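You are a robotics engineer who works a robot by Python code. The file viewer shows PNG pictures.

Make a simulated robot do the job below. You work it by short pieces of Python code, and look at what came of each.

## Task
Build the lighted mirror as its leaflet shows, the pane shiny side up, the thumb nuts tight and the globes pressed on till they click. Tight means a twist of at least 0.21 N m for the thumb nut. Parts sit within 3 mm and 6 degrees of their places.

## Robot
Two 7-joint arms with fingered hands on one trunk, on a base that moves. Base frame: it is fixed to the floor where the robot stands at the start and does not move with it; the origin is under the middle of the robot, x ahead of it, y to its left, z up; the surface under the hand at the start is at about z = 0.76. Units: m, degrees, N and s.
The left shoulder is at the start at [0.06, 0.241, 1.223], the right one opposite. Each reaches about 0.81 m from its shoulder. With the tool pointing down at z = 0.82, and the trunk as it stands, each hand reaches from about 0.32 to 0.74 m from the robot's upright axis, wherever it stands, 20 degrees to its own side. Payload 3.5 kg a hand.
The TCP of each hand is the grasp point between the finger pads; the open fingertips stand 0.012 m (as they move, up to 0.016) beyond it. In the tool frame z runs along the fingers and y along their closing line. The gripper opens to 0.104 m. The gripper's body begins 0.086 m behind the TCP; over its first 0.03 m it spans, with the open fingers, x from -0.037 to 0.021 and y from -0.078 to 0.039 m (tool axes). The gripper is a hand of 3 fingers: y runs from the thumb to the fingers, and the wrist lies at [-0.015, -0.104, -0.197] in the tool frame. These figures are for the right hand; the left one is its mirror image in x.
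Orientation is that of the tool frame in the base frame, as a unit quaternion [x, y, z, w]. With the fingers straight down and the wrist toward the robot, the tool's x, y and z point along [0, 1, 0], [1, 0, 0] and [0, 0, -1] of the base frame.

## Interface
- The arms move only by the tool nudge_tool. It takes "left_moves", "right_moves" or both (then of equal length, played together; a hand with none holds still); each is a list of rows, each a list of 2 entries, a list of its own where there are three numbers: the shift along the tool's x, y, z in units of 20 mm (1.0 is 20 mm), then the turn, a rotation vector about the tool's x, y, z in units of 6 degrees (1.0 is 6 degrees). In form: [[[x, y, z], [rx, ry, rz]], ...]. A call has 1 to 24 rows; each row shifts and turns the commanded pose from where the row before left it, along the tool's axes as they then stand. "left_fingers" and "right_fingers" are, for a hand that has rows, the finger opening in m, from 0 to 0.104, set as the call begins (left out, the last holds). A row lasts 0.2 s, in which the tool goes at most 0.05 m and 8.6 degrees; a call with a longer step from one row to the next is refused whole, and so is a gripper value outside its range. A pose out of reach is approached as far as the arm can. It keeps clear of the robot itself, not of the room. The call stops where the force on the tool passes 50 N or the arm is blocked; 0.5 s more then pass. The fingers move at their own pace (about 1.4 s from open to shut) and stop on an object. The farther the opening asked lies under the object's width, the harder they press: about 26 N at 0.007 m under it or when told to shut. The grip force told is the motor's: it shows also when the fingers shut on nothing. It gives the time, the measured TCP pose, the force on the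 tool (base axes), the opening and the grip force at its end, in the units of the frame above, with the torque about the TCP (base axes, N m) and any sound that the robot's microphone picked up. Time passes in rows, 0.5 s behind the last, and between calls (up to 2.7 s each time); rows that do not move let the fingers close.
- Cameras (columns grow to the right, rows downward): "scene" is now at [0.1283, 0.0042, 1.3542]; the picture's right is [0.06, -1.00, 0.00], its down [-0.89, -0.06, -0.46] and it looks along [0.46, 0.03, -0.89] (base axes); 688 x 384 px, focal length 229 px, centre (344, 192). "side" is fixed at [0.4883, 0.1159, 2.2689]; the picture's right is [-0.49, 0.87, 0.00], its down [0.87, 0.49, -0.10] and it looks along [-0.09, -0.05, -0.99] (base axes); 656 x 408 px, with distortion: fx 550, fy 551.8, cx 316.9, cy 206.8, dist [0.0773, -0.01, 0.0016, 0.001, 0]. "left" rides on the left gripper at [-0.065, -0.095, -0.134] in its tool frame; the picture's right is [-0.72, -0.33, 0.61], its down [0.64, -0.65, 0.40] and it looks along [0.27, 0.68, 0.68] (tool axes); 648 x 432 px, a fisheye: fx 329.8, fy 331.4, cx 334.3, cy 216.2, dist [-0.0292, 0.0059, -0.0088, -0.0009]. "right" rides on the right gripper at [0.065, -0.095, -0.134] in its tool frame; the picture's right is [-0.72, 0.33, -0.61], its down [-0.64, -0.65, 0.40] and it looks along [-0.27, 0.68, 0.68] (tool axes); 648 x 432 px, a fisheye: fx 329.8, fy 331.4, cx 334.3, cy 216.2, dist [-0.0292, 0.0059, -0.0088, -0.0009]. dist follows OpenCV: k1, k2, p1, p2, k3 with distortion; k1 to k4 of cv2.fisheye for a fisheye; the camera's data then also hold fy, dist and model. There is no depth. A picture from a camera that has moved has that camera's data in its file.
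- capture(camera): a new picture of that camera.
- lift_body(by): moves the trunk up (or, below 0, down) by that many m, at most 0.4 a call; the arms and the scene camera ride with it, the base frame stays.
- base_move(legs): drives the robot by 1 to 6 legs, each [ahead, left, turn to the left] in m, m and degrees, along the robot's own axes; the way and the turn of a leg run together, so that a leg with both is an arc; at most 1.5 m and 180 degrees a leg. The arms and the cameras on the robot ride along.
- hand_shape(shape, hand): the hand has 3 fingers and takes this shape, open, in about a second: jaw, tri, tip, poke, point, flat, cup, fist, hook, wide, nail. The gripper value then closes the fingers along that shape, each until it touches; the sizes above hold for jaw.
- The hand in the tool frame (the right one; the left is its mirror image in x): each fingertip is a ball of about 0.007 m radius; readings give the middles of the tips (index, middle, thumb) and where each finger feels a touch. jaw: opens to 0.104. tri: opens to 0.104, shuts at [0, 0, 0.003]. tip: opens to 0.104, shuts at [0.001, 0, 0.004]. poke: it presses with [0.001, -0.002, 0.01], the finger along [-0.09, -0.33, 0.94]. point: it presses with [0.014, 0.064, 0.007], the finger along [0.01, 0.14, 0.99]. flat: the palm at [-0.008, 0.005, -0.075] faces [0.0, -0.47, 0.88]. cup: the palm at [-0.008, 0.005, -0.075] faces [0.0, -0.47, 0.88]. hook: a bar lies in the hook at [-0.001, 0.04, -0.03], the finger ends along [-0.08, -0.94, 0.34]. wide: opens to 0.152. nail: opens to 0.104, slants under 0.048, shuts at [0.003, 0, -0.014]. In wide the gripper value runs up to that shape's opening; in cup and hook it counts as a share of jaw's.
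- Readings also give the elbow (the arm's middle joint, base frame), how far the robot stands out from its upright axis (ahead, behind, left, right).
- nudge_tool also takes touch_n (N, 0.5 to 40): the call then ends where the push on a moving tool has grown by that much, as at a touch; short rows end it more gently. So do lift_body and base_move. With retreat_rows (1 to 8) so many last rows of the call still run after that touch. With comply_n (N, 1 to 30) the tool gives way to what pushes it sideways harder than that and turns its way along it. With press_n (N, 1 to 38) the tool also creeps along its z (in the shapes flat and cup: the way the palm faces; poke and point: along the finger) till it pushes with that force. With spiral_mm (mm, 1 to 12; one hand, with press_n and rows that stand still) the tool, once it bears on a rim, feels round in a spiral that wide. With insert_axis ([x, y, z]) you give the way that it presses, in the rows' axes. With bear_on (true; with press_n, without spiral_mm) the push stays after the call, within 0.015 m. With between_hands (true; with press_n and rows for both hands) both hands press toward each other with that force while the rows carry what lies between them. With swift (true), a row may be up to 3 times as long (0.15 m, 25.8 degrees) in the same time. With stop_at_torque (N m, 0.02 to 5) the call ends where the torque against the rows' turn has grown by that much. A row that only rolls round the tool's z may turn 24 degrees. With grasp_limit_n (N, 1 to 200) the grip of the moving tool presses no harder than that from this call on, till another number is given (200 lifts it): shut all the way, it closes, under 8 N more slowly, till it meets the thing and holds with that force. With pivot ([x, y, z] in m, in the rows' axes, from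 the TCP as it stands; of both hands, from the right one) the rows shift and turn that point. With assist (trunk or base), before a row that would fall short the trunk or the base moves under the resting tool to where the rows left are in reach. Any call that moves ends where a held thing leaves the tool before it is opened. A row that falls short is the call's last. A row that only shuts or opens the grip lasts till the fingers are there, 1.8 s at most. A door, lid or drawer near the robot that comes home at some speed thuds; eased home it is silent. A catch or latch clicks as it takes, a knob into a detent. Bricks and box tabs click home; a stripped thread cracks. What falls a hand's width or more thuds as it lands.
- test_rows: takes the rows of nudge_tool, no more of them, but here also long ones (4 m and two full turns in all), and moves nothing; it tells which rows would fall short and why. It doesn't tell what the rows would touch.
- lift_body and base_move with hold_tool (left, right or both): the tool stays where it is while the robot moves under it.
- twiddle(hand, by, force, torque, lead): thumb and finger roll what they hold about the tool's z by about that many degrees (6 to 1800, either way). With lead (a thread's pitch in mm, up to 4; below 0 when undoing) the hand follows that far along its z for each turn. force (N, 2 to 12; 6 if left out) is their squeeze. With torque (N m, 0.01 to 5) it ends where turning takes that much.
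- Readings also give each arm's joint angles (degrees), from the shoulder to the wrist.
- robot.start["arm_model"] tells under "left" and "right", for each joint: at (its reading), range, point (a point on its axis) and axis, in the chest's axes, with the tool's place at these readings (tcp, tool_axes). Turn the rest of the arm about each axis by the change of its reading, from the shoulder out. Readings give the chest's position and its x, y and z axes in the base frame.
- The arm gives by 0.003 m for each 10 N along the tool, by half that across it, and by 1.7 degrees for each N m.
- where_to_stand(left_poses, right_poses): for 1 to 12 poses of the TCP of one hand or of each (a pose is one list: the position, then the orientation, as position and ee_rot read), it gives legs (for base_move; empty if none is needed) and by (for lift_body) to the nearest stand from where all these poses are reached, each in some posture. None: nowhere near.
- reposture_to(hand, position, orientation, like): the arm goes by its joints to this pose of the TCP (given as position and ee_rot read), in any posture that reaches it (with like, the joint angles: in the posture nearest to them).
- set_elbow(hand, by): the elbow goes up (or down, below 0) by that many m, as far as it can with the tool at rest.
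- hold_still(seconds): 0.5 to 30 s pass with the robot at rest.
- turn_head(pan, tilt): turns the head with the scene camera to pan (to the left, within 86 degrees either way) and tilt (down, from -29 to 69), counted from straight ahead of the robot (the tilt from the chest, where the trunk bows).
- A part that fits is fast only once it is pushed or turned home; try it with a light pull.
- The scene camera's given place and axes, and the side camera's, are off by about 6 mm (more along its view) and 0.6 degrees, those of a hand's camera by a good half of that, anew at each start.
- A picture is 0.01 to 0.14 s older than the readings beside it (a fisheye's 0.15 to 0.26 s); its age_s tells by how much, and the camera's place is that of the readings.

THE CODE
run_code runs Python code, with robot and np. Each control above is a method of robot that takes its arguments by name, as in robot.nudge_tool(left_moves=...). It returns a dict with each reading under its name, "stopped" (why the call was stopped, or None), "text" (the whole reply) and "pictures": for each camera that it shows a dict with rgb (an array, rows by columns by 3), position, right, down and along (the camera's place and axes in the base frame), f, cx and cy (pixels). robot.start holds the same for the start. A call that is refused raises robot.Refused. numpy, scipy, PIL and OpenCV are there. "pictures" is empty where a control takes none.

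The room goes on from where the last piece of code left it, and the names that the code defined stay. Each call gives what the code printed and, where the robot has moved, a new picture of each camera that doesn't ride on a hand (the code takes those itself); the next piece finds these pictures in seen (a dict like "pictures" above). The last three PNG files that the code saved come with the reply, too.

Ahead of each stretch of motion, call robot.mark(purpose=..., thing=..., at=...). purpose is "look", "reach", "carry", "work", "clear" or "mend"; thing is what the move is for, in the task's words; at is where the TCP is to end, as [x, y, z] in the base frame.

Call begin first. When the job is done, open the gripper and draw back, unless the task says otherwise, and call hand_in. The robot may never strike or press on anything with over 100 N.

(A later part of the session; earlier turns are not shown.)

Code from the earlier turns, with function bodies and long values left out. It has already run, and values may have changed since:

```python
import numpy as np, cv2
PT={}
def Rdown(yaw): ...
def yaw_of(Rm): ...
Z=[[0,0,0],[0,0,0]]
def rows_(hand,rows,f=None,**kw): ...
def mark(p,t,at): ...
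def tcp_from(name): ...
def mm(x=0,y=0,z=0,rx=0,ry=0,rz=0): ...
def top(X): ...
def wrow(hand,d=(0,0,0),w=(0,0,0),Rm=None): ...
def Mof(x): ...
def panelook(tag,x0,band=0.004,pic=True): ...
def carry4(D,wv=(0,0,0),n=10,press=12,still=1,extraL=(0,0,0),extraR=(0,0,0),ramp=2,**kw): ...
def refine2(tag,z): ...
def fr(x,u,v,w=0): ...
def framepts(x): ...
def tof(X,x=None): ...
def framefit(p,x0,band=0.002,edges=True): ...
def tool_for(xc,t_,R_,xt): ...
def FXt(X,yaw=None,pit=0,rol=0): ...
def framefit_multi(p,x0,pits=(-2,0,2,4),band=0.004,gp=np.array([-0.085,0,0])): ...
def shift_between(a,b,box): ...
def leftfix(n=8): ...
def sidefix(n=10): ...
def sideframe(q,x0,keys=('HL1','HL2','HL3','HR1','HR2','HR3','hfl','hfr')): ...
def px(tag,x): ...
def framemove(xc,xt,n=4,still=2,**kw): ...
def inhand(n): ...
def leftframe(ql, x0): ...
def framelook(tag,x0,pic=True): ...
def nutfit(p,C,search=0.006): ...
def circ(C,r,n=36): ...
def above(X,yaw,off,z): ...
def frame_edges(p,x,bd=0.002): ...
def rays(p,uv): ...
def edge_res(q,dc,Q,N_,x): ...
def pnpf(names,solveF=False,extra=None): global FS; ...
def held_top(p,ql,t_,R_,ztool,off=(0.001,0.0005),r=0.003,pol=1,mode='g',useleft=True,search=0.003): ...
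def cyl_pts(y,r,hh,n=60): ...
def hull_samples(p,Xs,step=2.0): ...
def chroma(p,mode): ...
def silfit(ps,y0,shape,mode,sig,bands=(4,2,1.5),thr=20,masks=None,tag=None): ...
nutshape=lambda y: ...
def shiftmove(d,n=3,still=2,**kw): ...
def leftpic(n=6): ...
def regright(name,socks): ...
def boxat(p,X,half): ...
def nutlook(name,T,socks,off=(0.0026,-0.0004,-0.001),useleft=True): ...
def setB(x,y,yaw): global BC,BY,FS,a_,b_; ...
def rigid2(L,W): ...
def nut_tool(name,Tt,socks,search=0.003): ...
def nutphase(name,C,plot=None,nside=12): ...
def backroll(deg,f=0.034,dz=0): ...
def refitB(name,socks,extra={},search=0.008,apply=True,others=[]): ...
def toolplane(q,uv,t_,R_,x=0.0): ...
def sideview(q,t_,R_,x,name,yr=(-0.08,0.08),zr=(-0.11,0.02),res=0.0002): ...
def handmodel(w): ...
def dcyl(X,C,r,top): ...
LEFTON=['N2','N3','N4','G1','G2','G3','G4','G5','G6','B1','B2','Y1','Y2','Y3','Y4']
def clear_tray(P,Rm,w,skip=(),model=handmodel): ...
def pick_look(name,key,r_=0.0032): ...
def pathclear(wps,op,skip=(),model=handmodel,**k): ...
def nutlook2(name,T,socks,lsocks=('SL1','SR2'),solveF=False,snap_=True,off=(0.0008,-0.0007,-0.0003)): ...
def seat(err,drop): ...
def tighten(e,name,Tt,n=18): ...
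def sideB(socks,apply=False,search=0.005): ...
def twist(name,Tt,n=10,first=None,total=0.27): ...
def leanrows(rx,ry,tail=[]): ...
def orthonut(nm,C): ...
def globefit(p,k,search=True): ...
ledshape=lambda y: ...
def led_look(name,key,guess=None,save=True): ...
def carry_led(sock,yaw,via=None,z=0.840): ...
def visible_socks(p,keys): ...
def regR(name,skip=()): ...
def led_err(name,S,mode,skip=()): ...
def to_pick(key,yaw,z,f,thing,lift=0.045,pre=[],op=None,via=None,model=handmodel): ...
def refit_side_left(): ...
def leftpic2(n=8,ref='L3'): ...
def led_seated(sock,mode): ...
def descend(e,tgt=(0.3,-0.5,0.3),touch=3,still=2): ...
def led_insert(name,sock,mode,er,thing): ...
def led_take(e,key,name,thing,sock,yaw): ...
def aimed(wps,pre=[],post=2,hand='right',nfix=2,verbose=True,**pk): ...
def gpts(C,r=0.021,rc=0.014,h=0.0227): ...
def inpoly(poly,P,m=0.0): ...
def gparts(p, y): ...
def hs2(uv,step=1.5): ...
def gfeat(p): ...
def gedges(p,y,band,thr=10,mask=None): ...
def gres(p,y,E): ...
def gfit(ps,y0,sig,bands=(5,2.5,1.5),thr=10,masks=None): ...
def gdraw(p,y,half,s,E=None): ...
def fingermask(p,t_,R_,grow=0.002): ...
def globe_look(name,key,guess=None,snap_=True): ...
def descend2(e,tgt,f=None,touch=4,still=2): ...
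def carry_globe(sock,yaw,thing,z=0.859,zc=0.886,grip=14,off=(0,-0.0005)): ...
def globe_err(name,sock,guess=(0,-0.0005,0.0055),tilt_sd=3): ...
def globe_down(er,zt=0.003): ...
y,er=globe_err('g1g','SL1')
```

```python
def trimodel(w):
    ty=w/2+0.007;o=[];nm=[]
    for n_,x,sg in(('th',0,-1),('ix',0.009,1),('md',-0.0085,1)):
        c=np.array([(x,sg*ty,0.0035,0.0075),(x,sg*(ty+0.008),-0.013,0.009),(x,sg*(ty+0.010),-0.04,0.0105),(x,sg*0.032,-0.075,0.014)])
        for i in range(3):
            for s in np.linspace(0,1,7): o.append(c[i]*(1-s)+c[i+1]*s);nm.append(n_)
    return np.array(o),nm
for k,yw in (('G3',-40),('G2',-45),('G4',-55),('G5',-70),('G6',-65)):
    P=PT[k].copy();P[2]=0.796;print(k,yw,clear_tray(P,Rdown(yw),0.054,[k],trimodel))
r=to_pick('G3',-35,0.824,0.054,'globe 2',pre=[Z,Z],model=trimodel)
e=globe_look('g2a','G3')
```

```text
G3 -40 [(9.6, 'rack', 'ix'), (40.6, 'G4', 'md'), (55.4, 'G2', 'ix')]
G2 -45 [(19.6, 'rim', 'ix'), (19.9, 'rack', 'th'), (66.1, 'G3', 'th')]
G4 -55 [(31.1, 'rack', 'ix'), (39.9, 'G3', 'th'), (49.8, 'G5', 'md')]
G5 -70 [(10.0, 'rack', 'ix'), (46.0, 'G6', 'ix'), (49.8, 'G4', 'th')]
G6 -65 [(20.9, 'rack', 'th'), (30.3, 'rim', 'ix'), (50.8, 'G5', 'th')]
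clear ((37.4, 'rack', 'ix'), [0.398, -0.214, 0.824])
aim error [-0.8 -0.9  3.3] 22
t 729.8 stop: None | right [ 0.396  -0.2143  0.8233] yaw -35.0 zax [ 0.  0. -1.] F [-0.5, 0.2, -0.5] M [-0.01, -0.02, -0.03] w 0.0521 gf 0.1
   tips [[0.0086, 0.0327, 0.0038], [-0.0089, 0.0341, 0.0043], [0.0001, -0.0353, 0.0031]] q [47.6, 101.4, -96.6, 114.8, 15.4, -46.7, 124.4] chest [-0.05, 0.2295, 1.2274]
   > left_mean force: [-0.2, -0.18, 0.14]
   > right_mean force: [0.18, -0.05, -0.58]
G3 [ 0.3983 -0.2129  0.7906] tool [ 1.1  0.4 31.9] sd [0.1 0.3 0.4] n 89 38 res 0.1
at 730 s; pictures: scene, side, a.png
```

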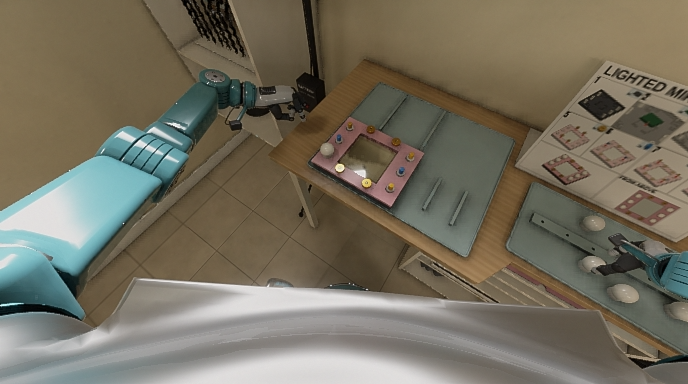

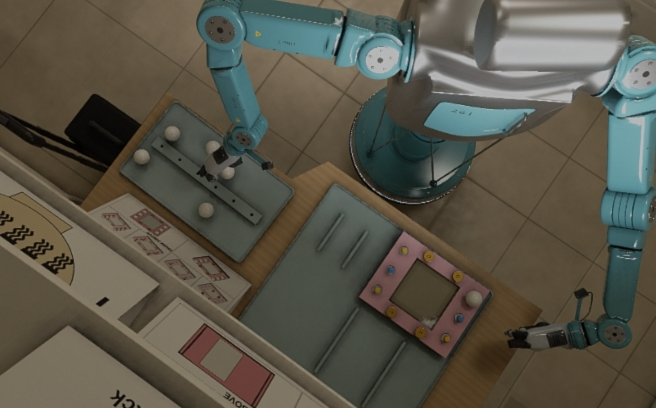

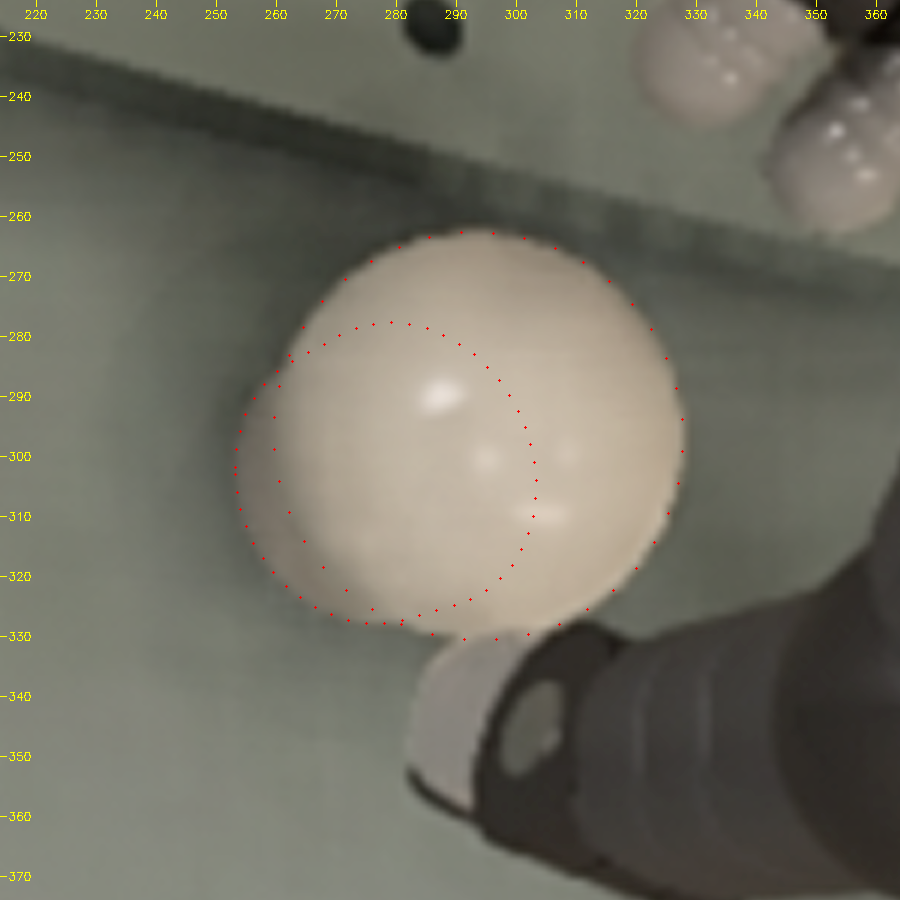

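```python
def globe_take(e,key,name,thing,sock,yaw,**kw):
    mark('reach',thing,[PT[key][0],PT[key][1],0.7955])
    r=descend2(e,(0,-0.3,5.0));assert r['stopped'] is None
    e=globe_look(name+'b',key,guess=(0,0,0.006));assert np.hypot(e[0],e[1])<0.004 and 0.002<e[2]<0.01
    d=e*1e3-np.array([-0.1,-0.4,5.7]);d=np.where(np.abs(d)>0.8,d*0.8,0)
    r=rows_('right',[mm(*d,0,0,0),Z,Z,Z],f=0.025,grasp_limit_n=7)
    e=globe_look(name+'c',key,guess=(0,0,0.006))
    assert 0.029<r['right_grip_width']<0.04 and all(t is not None for t in r['right_touch'])
    LEFTON.remove(key)
    r=carry_globe(sock,yaw,thing,off=(-0.0004,-0.001),**kw)
    return globe_err(name+'d',sock)
y,er=globe_take(e,'G3','g2','globe 2','SL2',35)
```

```text
t 731.4 stop: None | right [ 0.3983 -0.2137  0.7967] yaw -35.0 zax [ 0.    -0.004 -1.   ] F [-0.8, -0.6, -0.6] M [0.0, 0.0, -0.03] w 0.0521 gf 0.1
   tips [[0.0086, 0.0327, 0.0038], [-0.0089, 0.0341, 0.0043], [0.0001, -0.0353, 0.0031]] q [46.7, 97.2, -98.5, 110.5, 12.2, -46.0, 128.3] chest [-0.05, 0.2295, 1.2274]
   > left_mean force: [-0.16, -0.04, -0.19]
   > right_mean force: [-0.19, 0.03, -0.1]
G3 [ 0.3978 -0.2122  0.7906] tool [-0.  -1.7  7.2] sd [0.2 0.3 0.4] n 80 39 res 0.11
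t 732.3 stop: None | right [ 0.3964 -0.2138  0.7951] yaw -35.0 zax [ 0.    -0.004 -1.   ] F [-0.7, 0.0, 0.7] M [0.0, 0.02, 0.0] w 0.035 gf 7.2
   tips [[0.0089, 0.0231, 0.004], [-0.0087, 0.0243, 0.0025], [0.0007, -0.0238, 0.0028]] q [46.6, 97.0, -98.6, 110.5, 11.9, -46.1, 128.6] chest [-0.0499, 0.2295, 1.2274]
   > left_mean force: [0.4, -0.27, 0.1]
   > right_mean force: [-0.06, -0.11, -0.43]
   > right_touch: [[0.0061, 0.0189, 0.0038], [-0.0079, 0.0185, 0.0033], [0.0007, -0.0176, 0.0034]]
G3 [ 0.3987 -0.2122  0.7911] tool [-0.7 -0.4  6. ] sd [0.2 0.4 0.6] n 62 35 res 0.13
aim error [2.5 0.2 1.8] 19
t 736.6 stop: None | right [0.4314 0.5098 0.8616] yaw 34.8 zax [ 0.005  0.002 -1.   ] F [-0.5, 0.7, 0.3] M [0.0, 0.01, 0.02] w 0.0301 gf 14.2
   tips [[0.0086, 0.0215, 0.0033], [-0.0083, 0.0234, 0.0039], [0.0001, -0.0233, 0.0032]] q [71.3, -1.6, -82.4, 59.0, 32.5, -61.8, 59.6] chest [-0.0492, 0.2289, 1.2261]
   > left_mean force: [-0.18, -0.32, 0.15]
   > right_mean force: [0.6, 0.38, 0.26]
   > right_touch: [[0.0074, 0.0184, 0.0041], [-0.0079, 0.019, 0.0037], [-0.0001, -0.018, 0.0033]]
[]
g2d corr [-0.7 -1.2 -1.6] [-0.08 -0.07  0.29] pts [] edges 46 0.24
centre [ 0.6  1.1 50.1] tilt [-0.9  1.2] sd [0.1 0.1 0.1] [0.5 0.6] tool [-1.2  0.3  6.7] collar bottom [ 0.1  0.7 25.9] res [np.float64(0.28), np.float64(0.33)]
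at 737 s; pictures: scene, side, a.png
```

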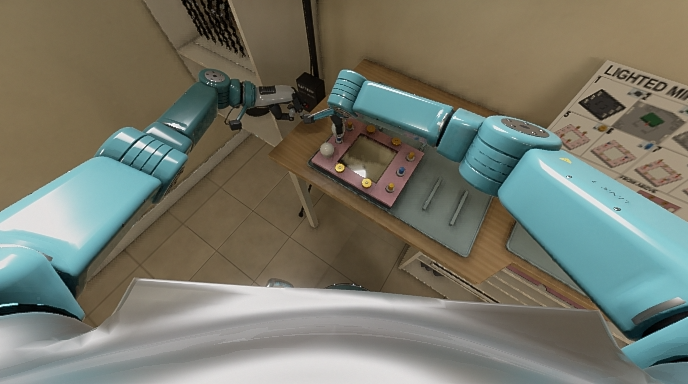

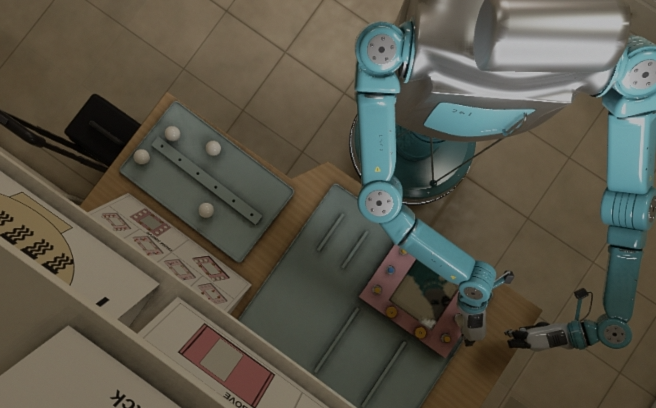

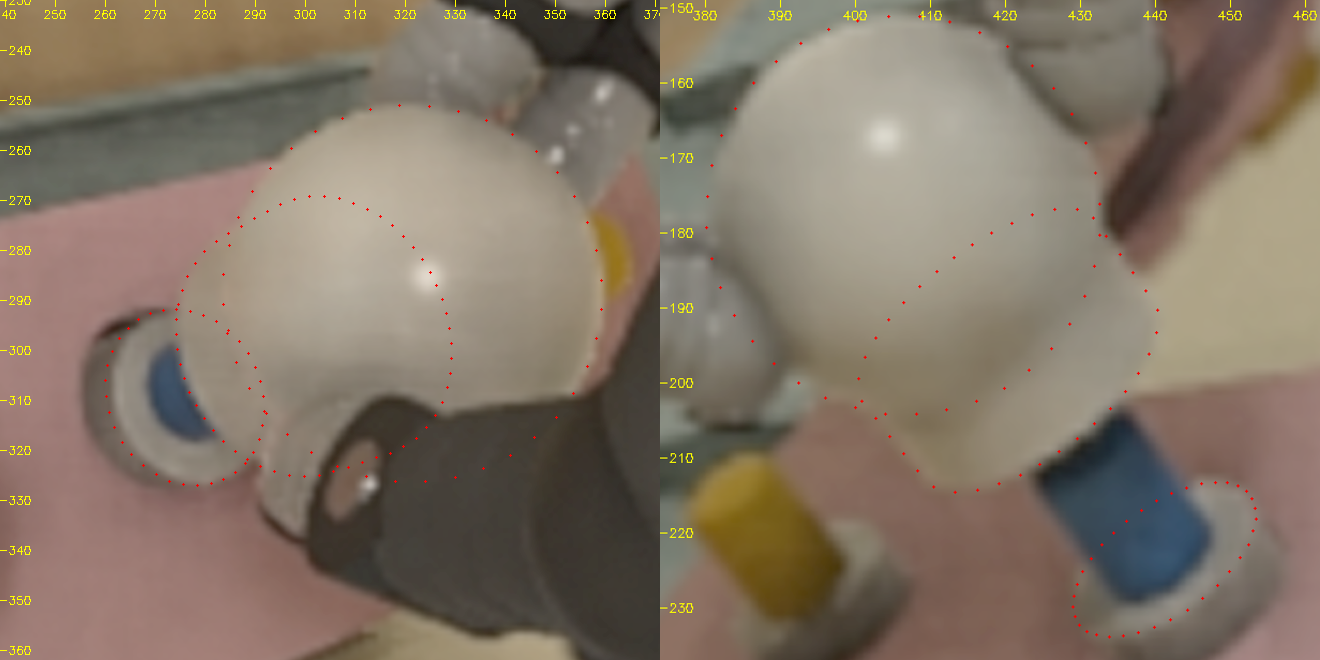

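```python
def globe_press(name,sock,er,thing,pn=5):
    S=PT[sock];mark('carry',thing,[S[0],S[1],0.838])
    r=globe_down(er,0.0022);assert r['stopped'] is None
    y,er=globe_err(name+'e',sock)
    if np.hypot(er[0],er[1])>0.0025 or er[2]<0.0005: print('not centred');return y,er
    mark('work',thing,[S[0],S[1],0.829])
    d=-np.array([er[0]-0.0003,er[1]+0.0002,0])*0.75
    r=rows_('right',[wrow('right',d)]+[Z]*9,press_n=pn)
    y,er=globe_err(name+'f',sock)
    if 'heard' not in r['text'] or er[2]>-0.0045: print('no click yet');return y,er
    r=rows_('right',[wrow('right',(0,0,0.0013))]*3+[Z]*3)
    return globe_err(name+'g',sock)
y,er=globe_press('g2','SL2',er,'globe 2')
```

```text
t 738.5 stop: None | right [0.4325 0.5084 0.8379] yaw 34.8 zax [-0.002  0.001 -1.   ] F [-0.2, -1.2, -1.0] M [0.0, -0.02, -0.02] w 0.0298 gf 14.1
   tips [[0.0086, 0.0215, 0.0033], [-0.0094, 0.0231, 0.0041], [-0.0012, -0.0229, 0.0023]] q [69.2, -2.8, -82.8, 54.9, 31.6, -58.5, 58.9] chest [-0.0492, 0.2291, 1.2261]
   > left_mean force: [-0.09, -0.22, 0.1]
   > right_mean force: [0.08, -0.04, 0.14]
   > right_touch: [[0.0076, 0.0174, 0.0039], [-0.0089, 0.0193, 0.0039], [-0.0011, -0.0181, 0.0031]]
[]
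g2e corr [-0.2 -0.5 -1.1] [-0.04 -0.19  0.21] pts [] edges 49 0.28
centre [ 2.  -1.  25.6] tilt [-1.1  1.7] sd [0.1 0.1 0.1] [0.4 0.6] tool [-1.9  0.3  6.7] collar bottom [ 1.3 -1.5  1.5] res [np.float64(0.13), np.float64(0.28)]
t 740.8 stop: None | right [0.432  0.508  0.8285] yaw 35.0 zax [-0.001  0.003 -1.   ] F [-0.5, -1.3, 3.3] M [0.02, -0.04, 0.04] w 0.0306 gf 13.8
   tips [[0.0091, 0.0208, 0.0038], [-0.0091, 0.022, 0.0025], [-0.0007, -0.0241, 0.003]] q [68.4, -3.5, -82.9, 53.2, 30.8, -57.1, 58.9] chest [-0.0495, 0.2289, 1.2261]
   > left_mean force: [-0.2, -0.07, 0.15]
   > right_mean force: [-0.92, -0.64, 2.66]
   > right_touch: [[0.0069, 0.017, 0.004], [-0.0091, 0.0178, 0.0028], [-0.0006, -0.0188, 0.0031]]
   > heard: snap
[]
g2f corr [ 0.4 -1.3 -0.5] [ 0.07 -0.11  0.25] pts [] edges 47 0.30
centre [ 0.9 -0.3 18.4] tilt [-0.5 -0.1] sd [0.1 0.1 0.1] [0.5 0.6] tool [-2.  -0.2  5.9] collar bottom [ 0.9 -0.5 -5.7] res [np.float64(0.17), np.float64(0.31)]
t 742.0 stop: None | right [0.4316 0.5084 0.8303] yaw 34.9 zax [ 0.001  0.002 -1.   ] F [-0.1, 2.5, -2.3] M [0.08, -0.02, 0.07] w 0.0306 gf 13.5
   tips [[0.0091, 0.0208, 0.0038], [-0.0095, 0.0227, 0.0038], [-0.0003, -0.0229, 0.0027]] q [70.5, -3.0, -87.0, 53.9, 33.8, -56.3, 61.2] chest [-0.049, 0.2294, 1.2259]
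   > left_mean force: [-0.01, -0.14, 0.43]
   > right_mean force: [0.06, 2.23, -2.62]
   > right_touch: [[0.0071, 0.0178, 0.0042], [-0.0078, 0.019, 0.0031], [-0.0002, -0.0175, 0.0025]]
[]
g2g corr [ 0.6 -0.5 -0.2] [-0.01 -0.13  0.19] pts [] edges 47 0.30
centre [ 0.4 -0.3 18.7] tilt [-0.1 -0.4] sd [0.1 0.1 0.1] [0.5 0.6] tool [-1.4 -0.   6.2] collar bottom [ 0.6 -0.4 -5.4] res [np.float64(0.21), np.float64(0.3)]
at 742 s; pictures: scene, side, a.png
```

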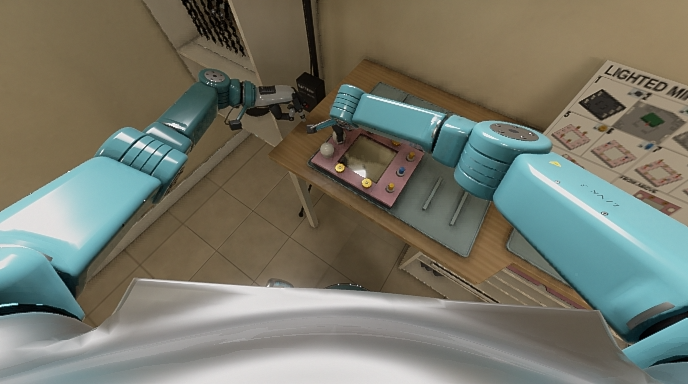

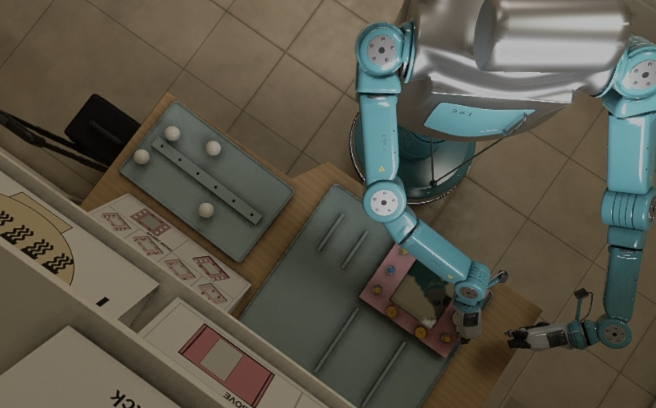

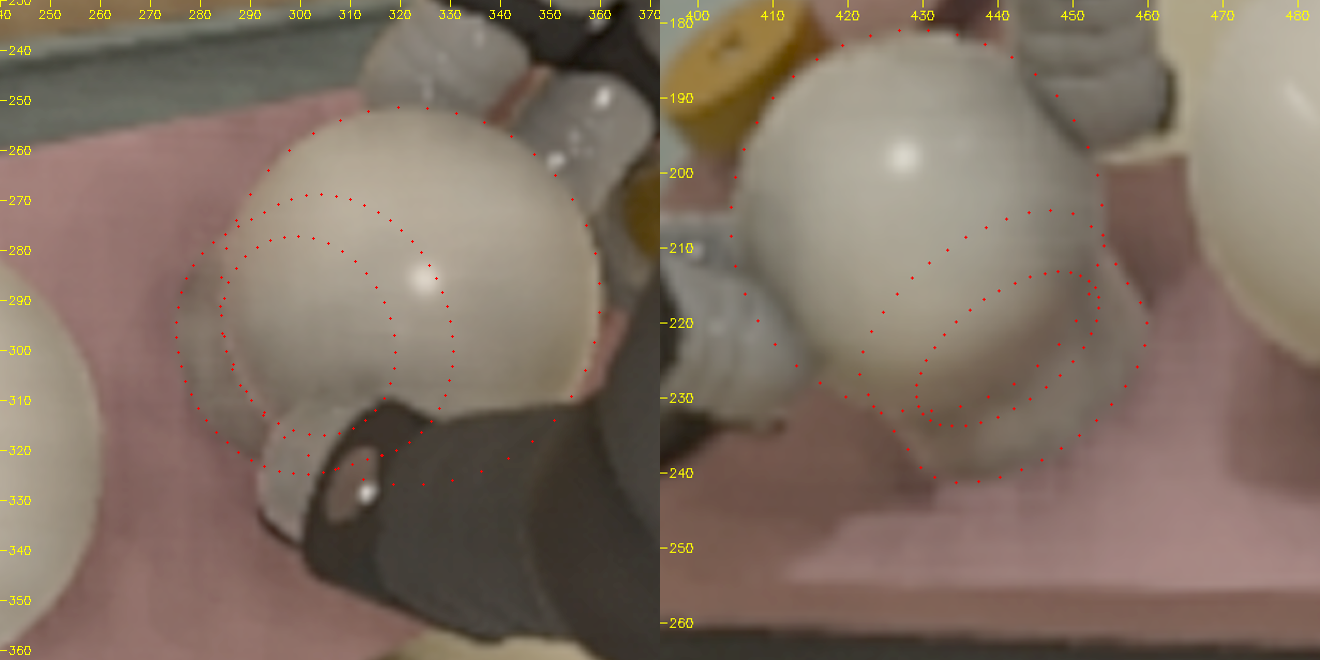

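```python
r=to_pick('G2',-35,0.824,0.054,'globe 3',pre=[Z,Z],model=trimodel)
e=globe_look('g3a','G2')
```

```text
clear ((41.0, 'rack', 'th'), [0.515, -0.21, 0.824])
aim error [ 0.3  0.4 -0.2] 21
t 747.8 stop: None | right [ 0.516  -0.2107  0.8246] yaw -35.1 zax [-0.002 -0.001 -1.   ] F [-0.2, 0.0, 0.6] M [-0.01, -0.02, -0.03] w 0.0525 gf 0.0
   tips [[0.0088, 0.0344, 0.0033], [-0.009, 0.0339, 0.0039], [-0.0001, -0.035, 0.0031]] q [49.7, 87.9, -82.3, 91.6, 36.9, -45.3, 98.7] chest [-0.0492, 0.229, 1.2259]
   > left_mean force: [-0.24, 0.18, 0.28]
   > right_mean force: [0.16, 0.32, -0.23]
G2 [ 0.5144 -0.2083  0.7902] tool [-1.  -3.2 34.2] sd [0.2 0.4 0.5] n 74 31 res 0.11
at 748 s; pictures: scene, side, a.png
```

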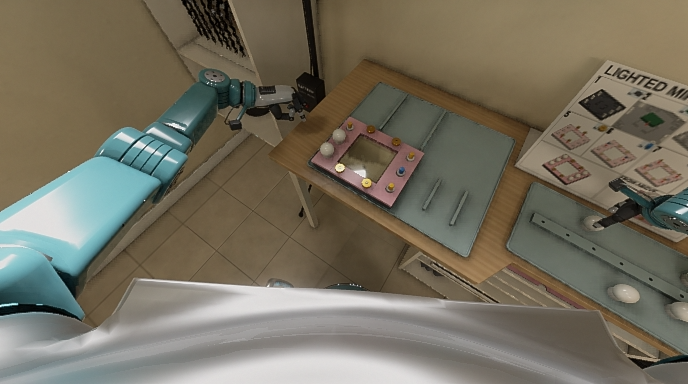

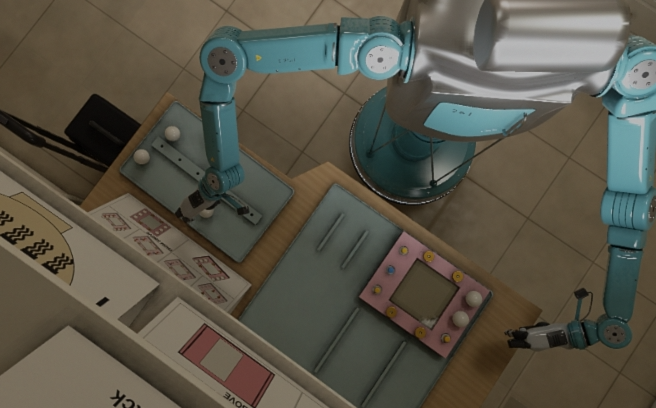

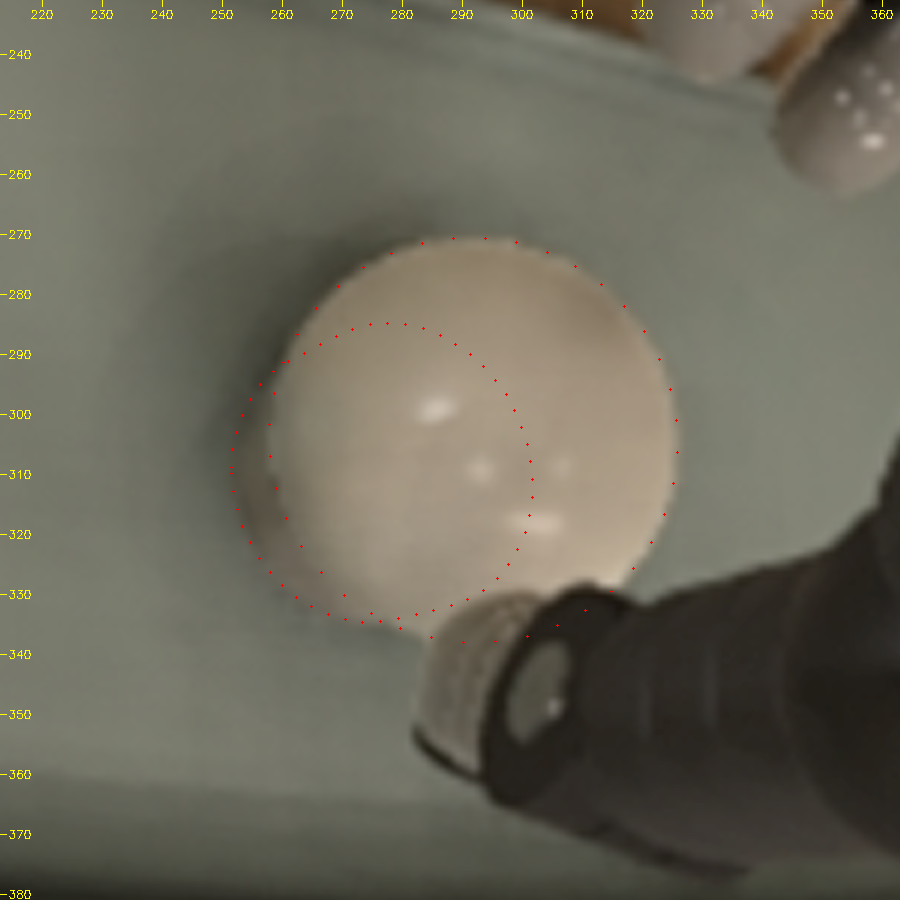

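```python
yw=yaw_of(tcp_from('y1e2')[1]);print(yw)
y,er=globe_take(e,'G2','g3','globe 3','SL3',42)
```

```text
31.488840901806917
t 749.5 stop: None | right [ 0.5127 -0.2088  0.7947] yaw -35.1 zax [-0.002 -0.001 -1.   ] F [0.5, 0.5, -0.1] M [0.01, 0.01, 0.0] w 0.0525 gf 0.1
   tips [[0.0088, 0.0344, 0.0033], [-0.009, 0.0339, 0.0039], [-0.0001, -0.035, 0.0031]] q [47.0, 84.7, -83.6, 88.4, 32.9, -43.0, 103.5] chest [-0.0491, 0.229, 1.2259]
   > left_mean force: [-0.28, 0.03, -0.23]
   > right_mean force: [-0.25, -0.09, -0.29]
G2 [ 0.5143 -0.208   0.7902] tool [0.7 1.7 5.2] sd [0.1 0.3 0.3] n 96 46 res 0.12
t 750.6 stop: None | right [ 0.514  -0.2095  0.795 ] yaw -35.1 zax [-0.002 -0.001 -1.   ] F [0.0, 0.2, 1.0] M [0.01, -0.01, -0.01] w 0.0357 gf 7.5
   tips [[0.0092, 0.0241, 0.0022], [-0.0089, 0.0242, 0.003], [-0.0001, -0.0241, 0.0022]] q [47.0, 84.4, -83.5, 88.1, 32.9, -43.0, 103.4] chest [-0.0491, 0.229, 1.2259]
   > left_mean force: [0.23, 0.31, 0.25]
   > right_mean force: [0.08, -0.04, 0.11]
   > right_touch: [[0.0063, 0.0187, 0.0028], [-0.0063, 0.019, 0.0029], [-0.0012, -0.0177, 0.0025]]
G2 [ 0.5143 -0.2081  0.7913] tool [-0.7  1.   2.8] sd [0.2 0.4 0.5] n 67 33 res 0.13
aim error [-0.5  0.3  0.8] 19
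t 755.3 stop: None | right [0.4955 0.5032 0.8582] yaw 42.2 zax [ 0.003  0.001 -1.   ] F [-0.6, -0.2, 0.0] M [0.05, -0.03, 0.05] w 0.0326 gf 13.5
   tips [[0.0095, 0.0219, 0.0038], [-0.0096, 0.0235, 0.0036], [0.0004, -0.023, 0.0033]] q [74.1, -4.0, -80.2, 39.5, 46.1, -47.7, 35.7] chest [-0.0492, 0.2289, 1.2263]
   > left_mean force: [0.46, -0.03, -0.1]
   > right_mean force: [-0.29, 0.01, -0.2]
   > right_touch: [[0.0068, 0.0175, 0.0036], [-0.0075, 0.019, 0.0045], [-0.0018, -0.0178, 0.0029]]
['NTfl']
g3d corr [-0.2 -2.  -0.1] [ 0.23 -0.11  0.16] pts [-0.2 -0.6] edges 67 0.22
centre [ 2.7  0.9 49.8] tilt [0.3 0.1] sd [0.2 0.1 0.1] [0.4 0.6] tool [-1.5  1.1  4. ] collar bottom [ 2.6  1.  25.6] res [np.float64(0.15), np.float64(0.28)]
at 755 s; pictures: scene, side, a.png
```

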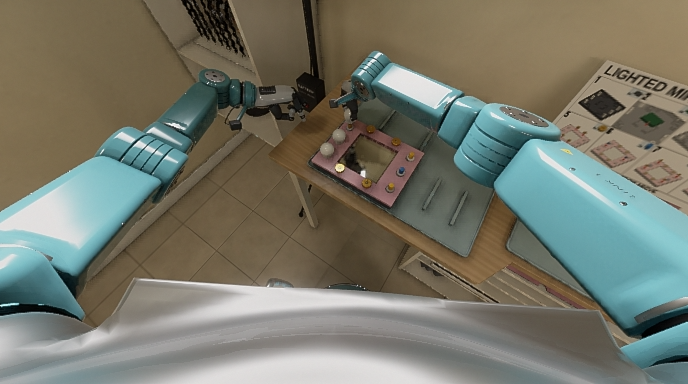

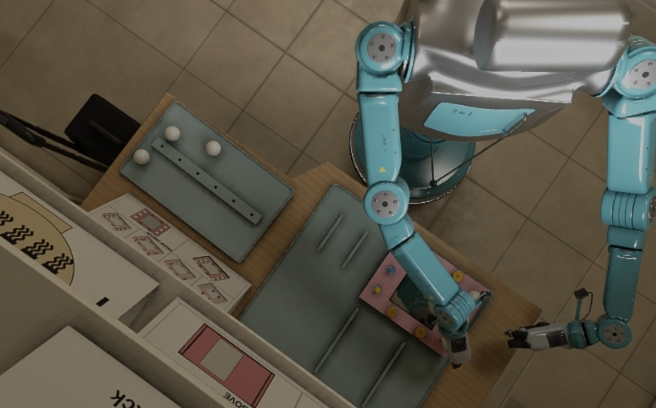

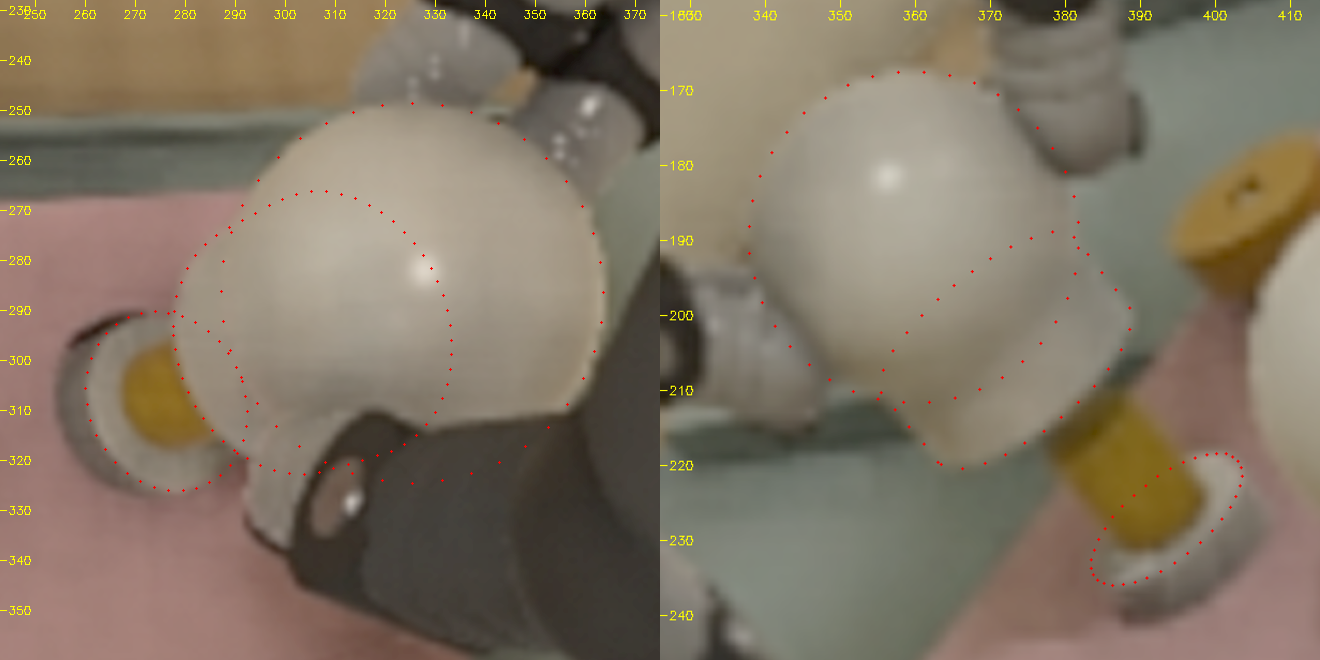

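```python
print(robot.test_rows(right_moves=[wrow('right',(-0.002,-0.001,-0.036))])['text'][:200])
y,er=globe_press('g3','SL3',er,'globe 3')
```

```text
every row is in reach
right fingertips at the last pose, as now bent (base frame): [[0.503, 0.524, 0.819], [0.516, 0.511, 0.819], [0.476, 0.487, 0.82]]
t 756.8 stop: None | right [0.4932 0.504  0.8371] yaw 42.2 zax [ 0.001  0.002 -1.   ] F [-0.3, 0.1, -0.9] M [-0.01, 0.0, -0.04] w 0.0326 gf 13.7
   tips [[0.0095, 0.0219, 0.0038], [-0.0096, 0.0235, 0.0036], [0.0004, -0.023, 0.0033]] q [72.1, -6.3, -80.2, 34.5, 45.5, -44.3, 34.4] chest [-0.0492, 0.2289, 1.2263]
   > left_mean force: [0.18, -0.59, 0.15]
   > right_mean force: [-0.01, 0.3, 0.05]
   > right_touch: [[0.0072, 0.0177, 0.0042], [-0.0078, 0.0195, 0.0038], [-0.0019, -0.0173, 0.0035]]
['NTfl']
g3e corr [-0.1 -0.9 -2.2] [ 0.01 -0.21  0.22] pts [-0.5 -0.4] edges 60 0.33
centre [-0.4  0.9 27.6] tilt [ 0.6 -0.2] sd [0.2 0.1 0.1] [0.5 0.6] tool [-1.3  0.7  3.4] collar bottom [-0.3  1.2  3.4] res [np.float64(0.12), np.float64(0.19)]
t 759.0 stop: None | right [0.4936 0.503  0.8255] yaw 42.2 zax [ 0.001  0.002 -1.   ] F [-0.9, -2.5, 4.1] M [-0.03, 0.03, 0.0] w 0.0326 gf 13.9
   tips [[0.0092, 0.0224, 0.0037], [-0.0096, 0.0235, 0.0036], [-0.0005, -0.0235, 0.0027]] q [71.4, -8.0, -79.8, 30.4, 46.0, -42.1, 32.4] chest [-0.0496, 0.2285, 1.2264]
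   > left_mean force: [-0.07, -0.08, 0.06]
   > right_mean force: [-0.25, -0.77, 2.74]
   > right_touch: [[0.0068, 0.0176, 0.0029], [-0.0081, 0.0195, 0.0034], [-0.0018, -0.0172, 0.0032]]
   > heard: snap
['NTfl']
g3f corr [-0.2 -1.1 -1.5] [ 0.11 -0.21  0.13] pts [-0.4 -0.6] edges 56 0.27
left shift [-0.1   0.54]
centre [ 0.4 -0.2 18.3] tilt [0.4 0.3] sd [0.2 0.1 0.1] [0.5 0.6] tool [-1.8  0.8  3. ] collar bottom [ 0.3 -0.1 -5.7] res [np.float64(0.11), np.float64(0.14)]
t 760.3 stop: None | right [0.4937 0.5015 0.8267] yaw 42.2 zax [ 0.003  0.001 -1.   ] F [0.3, 0.8, -2.1] M [0.01, 0.02, 0.02] w 0.0323 gf 14.0
   tips [[0.0092, 0.0224, 0.0037], [-0.0096, 0.0235, 0.0036], [-0.0005, -0.0235, 0.0027]] q [71.4, -7.4, -79.9, 31.9, 45.6, -42.7, 33.1] chest [-0.0491, 0.2291, 1.2263]
   > left_mean force: [-0.09, 0.16, -0.24]
   > right_mean force: [0.85, 0.49, -1.88]
   > right_touch: [[0.0076, 0.0177, 0.0032], [-0.008, 0.0193, 0.0034], [-0.0022, -0.018, 0.0031]]
['NTfl']
g3g corr [ 0.1 -1.4 -1.8] [ 0.05 -0.16  0.24] pts [-0.3 -0.6] edges 56 0.28
centre [ 0.  -0.4 18.6] tilt [-0.  -0.1] sd [0.2 0.1 0.1] [0.5 0.7] tool [-1.5  0.7  3.4] collar bottom [ 0.1 -0.4 -5.3] res [np.float64(0.11), np.float64(0.16)]
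at 760 s; pictures: scene, side, a.png
```

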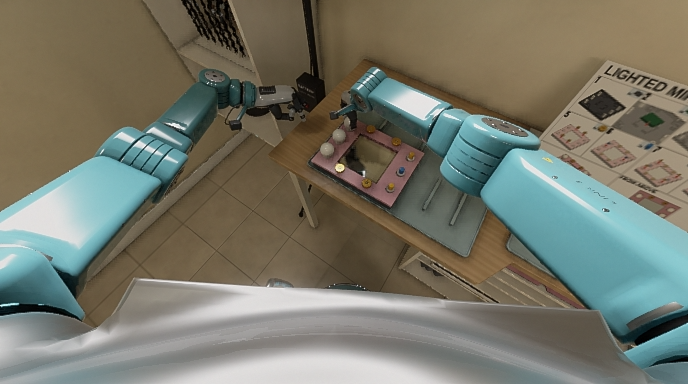

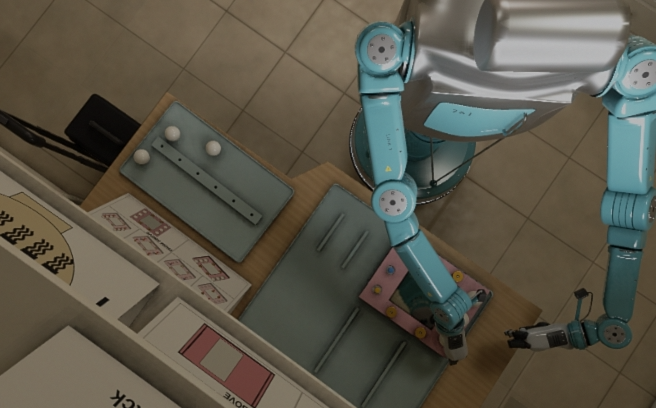

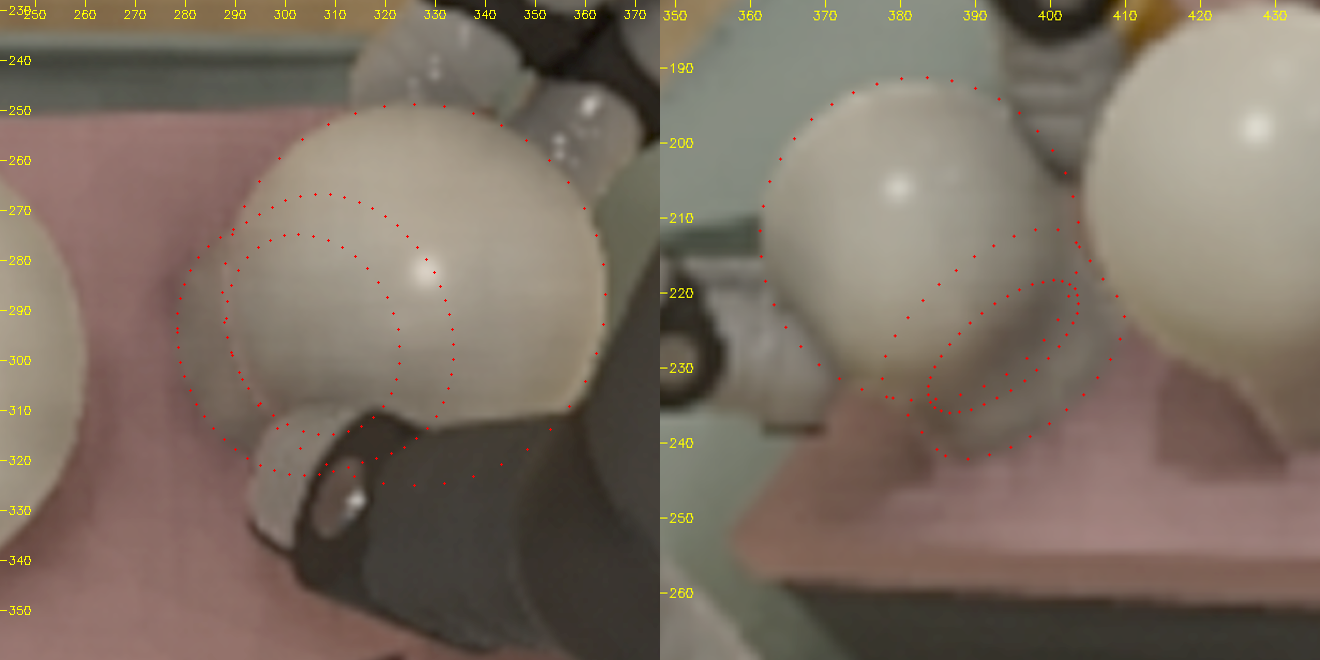

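```python
r=to_pick('G4',-52,0.824,0.054,'globe 4',pre=[Z],model=trimodel)
e=globe_look('g4a','G4')
```

```text
clear ((48.7, 'rack', 'ix'), [0.36, -0.279, 0.824])
aim error [-3.4  1.1  2. ] 22
t 766.3 stop: None | right [ 0.3605 -0.2809  0.8279] yaw -51.8 zax [ 0.003 -0.001 -1.   ] F [0.0, -0.1, -1.0] M [0.0, 0.02, 0.02] w 0.0525 gf 0.1
   tips [[0.0093, 0.0323, 0.0039], [-0.0096, 0.034, 0.004], [-0.0003, -0.0341, 0.0037]] q [47.2, 106.3, -100.4, 112.3, 20.8, -46.6, 133.6] chest [-0.0493, 0.229, 1.2266]
   > left_mean force: [0.07, 0.28, -0.28]
   > right_mean force: [-0.07, 0.05, -0.72]
G4 [ 0.3602 -0.277   0.7903] tool [ 0.5 -2.7 37.6] sd [0.1 0.4 0.5] n 79 36 res 0.1
at 766 s; pictures: scene, side, a.png
```

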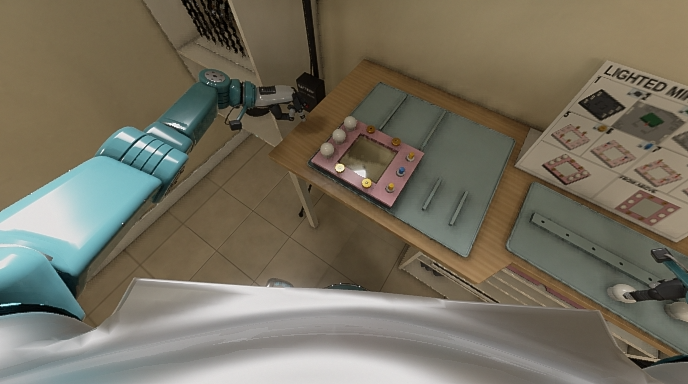

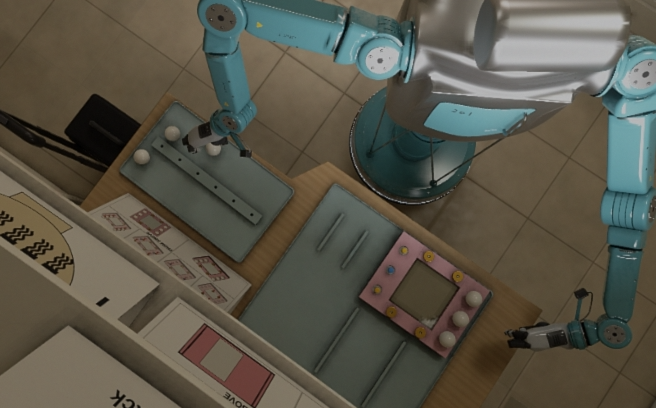

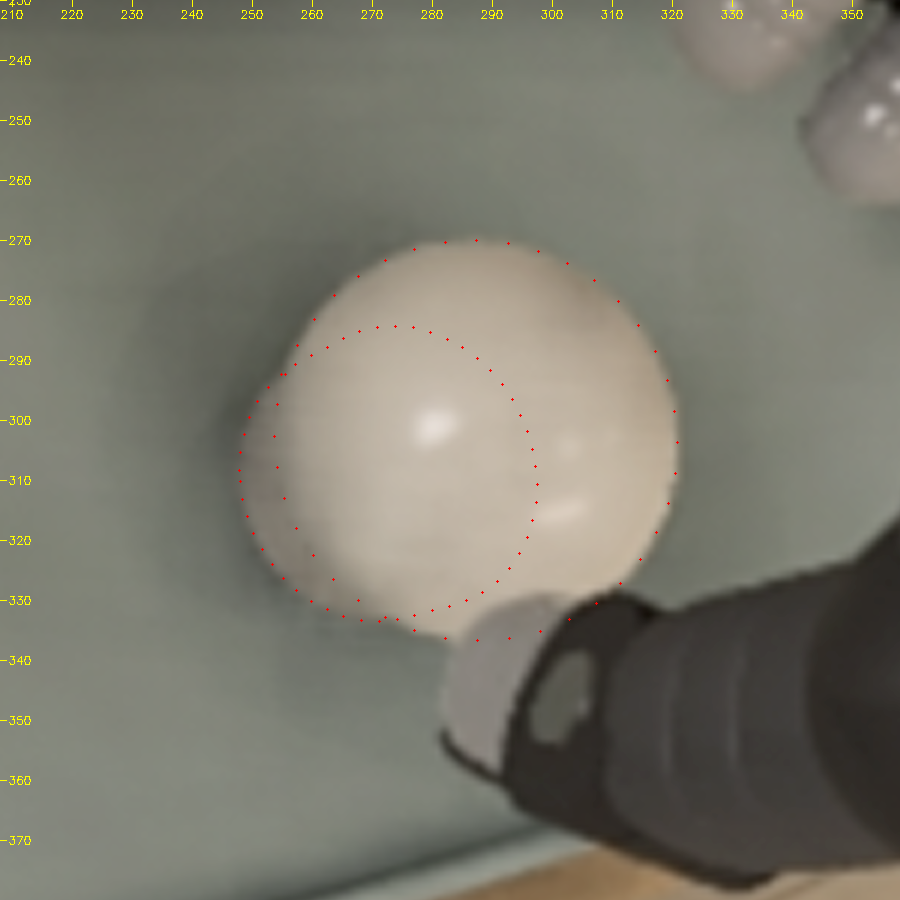

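```python
y,er=globe_take(e,'G4','g4','globe 4','SR1',15,zc=0.880)
```

```text
t 768.2 stop: None | right [ 0.3594 -0.2775  0.7925] yaw -51.8 zax [ 0.003 -0.001 -1.   ] F [0.2, -0.5, -0.6] M [0.02, -0.01, 0.03] w 0.0525 gf 0.1
   tips [[0.0093, 0.0323, 0.0039], [-0.0096, 0.034, 0.004], [-0.0003, -0.0341, 0.0037]] q [46.5, 100.2, -104.0, 107.9, 16.2, -46.7, 140.1] chest [-0.0494, 0.2289, 1.2266]
   > left_mean force: [-0.04, -0.2, 0.46]
   > right_mean force: [-0.03, 0.24, -0.38]
G4 [ 0.3599 -0.2767  0.7903] tool [-1.1  1.2  2.4] sd [0.1 0.4 0.4] n 79 47 res 0.11
t 769.2 stop: None | right [ 0.3595 -0.278   0.7945] yaw -51.8 zax [ 0.003 -0.001 -1.   ] F [0.1, 0.4, -0.5] M [-0.01, -0.03, 0.02] w 0.0349 gf 7.2
   tips [[0.0089, 0.0235, 0.0042], [-0.009, 0.0222, 0.0025], [-0.0005, -0.0244, 0.0029]] q [46.5, 100.6, -103.9, 108.1, 16.3, -46.4, 139.8] chest [-0.0493, 0.2289, 1.2266]
   > left_mean force: [-0.09, -0.11, 0.17]
   > right_mean force: [-0.07, -0.08, 0.02]
   > right_touch: [[0.0065, 0.0187, 0.0045], [-0.0067, 0.0172, 0.0031], [0.0019, -0.0184, 0.0036]]
G4 [ 0.3604 -0.277   0.7905] tool [0.1 0.1 4.4] sd [0.1 0.4 0.5] n 64 36 res 0.12
aim error [ 4.2 -0.6 -0.1] 16
t 773.0 stop: None | right [0.3486 0.3031 0.8604] yaw 14.5 zax [-0.003 -0.    -1.   ] F [-0.3, -1.1, 0.3] M [-0.03, 0.01, -0.02] w 0.0302 gf 13.7
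   tips [[0.009, 0.0218, 0.0046], [-0.0093, 0.0219, 0.0043], [-0.0005, -0.0244, 0.0029]] q [62.0, 31.0, -87.3, 118.5, 20.2, -94.4, 94.9] chest [-0.0491, 0.2289, 1.2256]
   > left_mean force: [-0.22, 0.04, 0.03]
   > right_mean force: [0.27, 0.03, -0.51]
   > right_touch: [[0.0079, 0.0177, 0.0049], [-0.0068, 0.0164, 0.0039], [0.0022, -0.019, 0.0032]]
['NTnl', 'NTnr']
g4d corr [-0.8 -0.2  0.4] [ 0.14  0.04 -0.11] pts [-0.   0.8 -0.3  1. ] edges 76 0.45
centre [-2.1  3.1 49.6] tilt [0.  0.7] sd [0.2 0.1 0.2] [0.5 0.7] tool [ 1.2 -0.6  4.1] collar bottom [-2.3  3.1 25.6] res [np.float64(0.11), np.float64(0.11)]
at 773 s; pictures: scene, side, a.png
```

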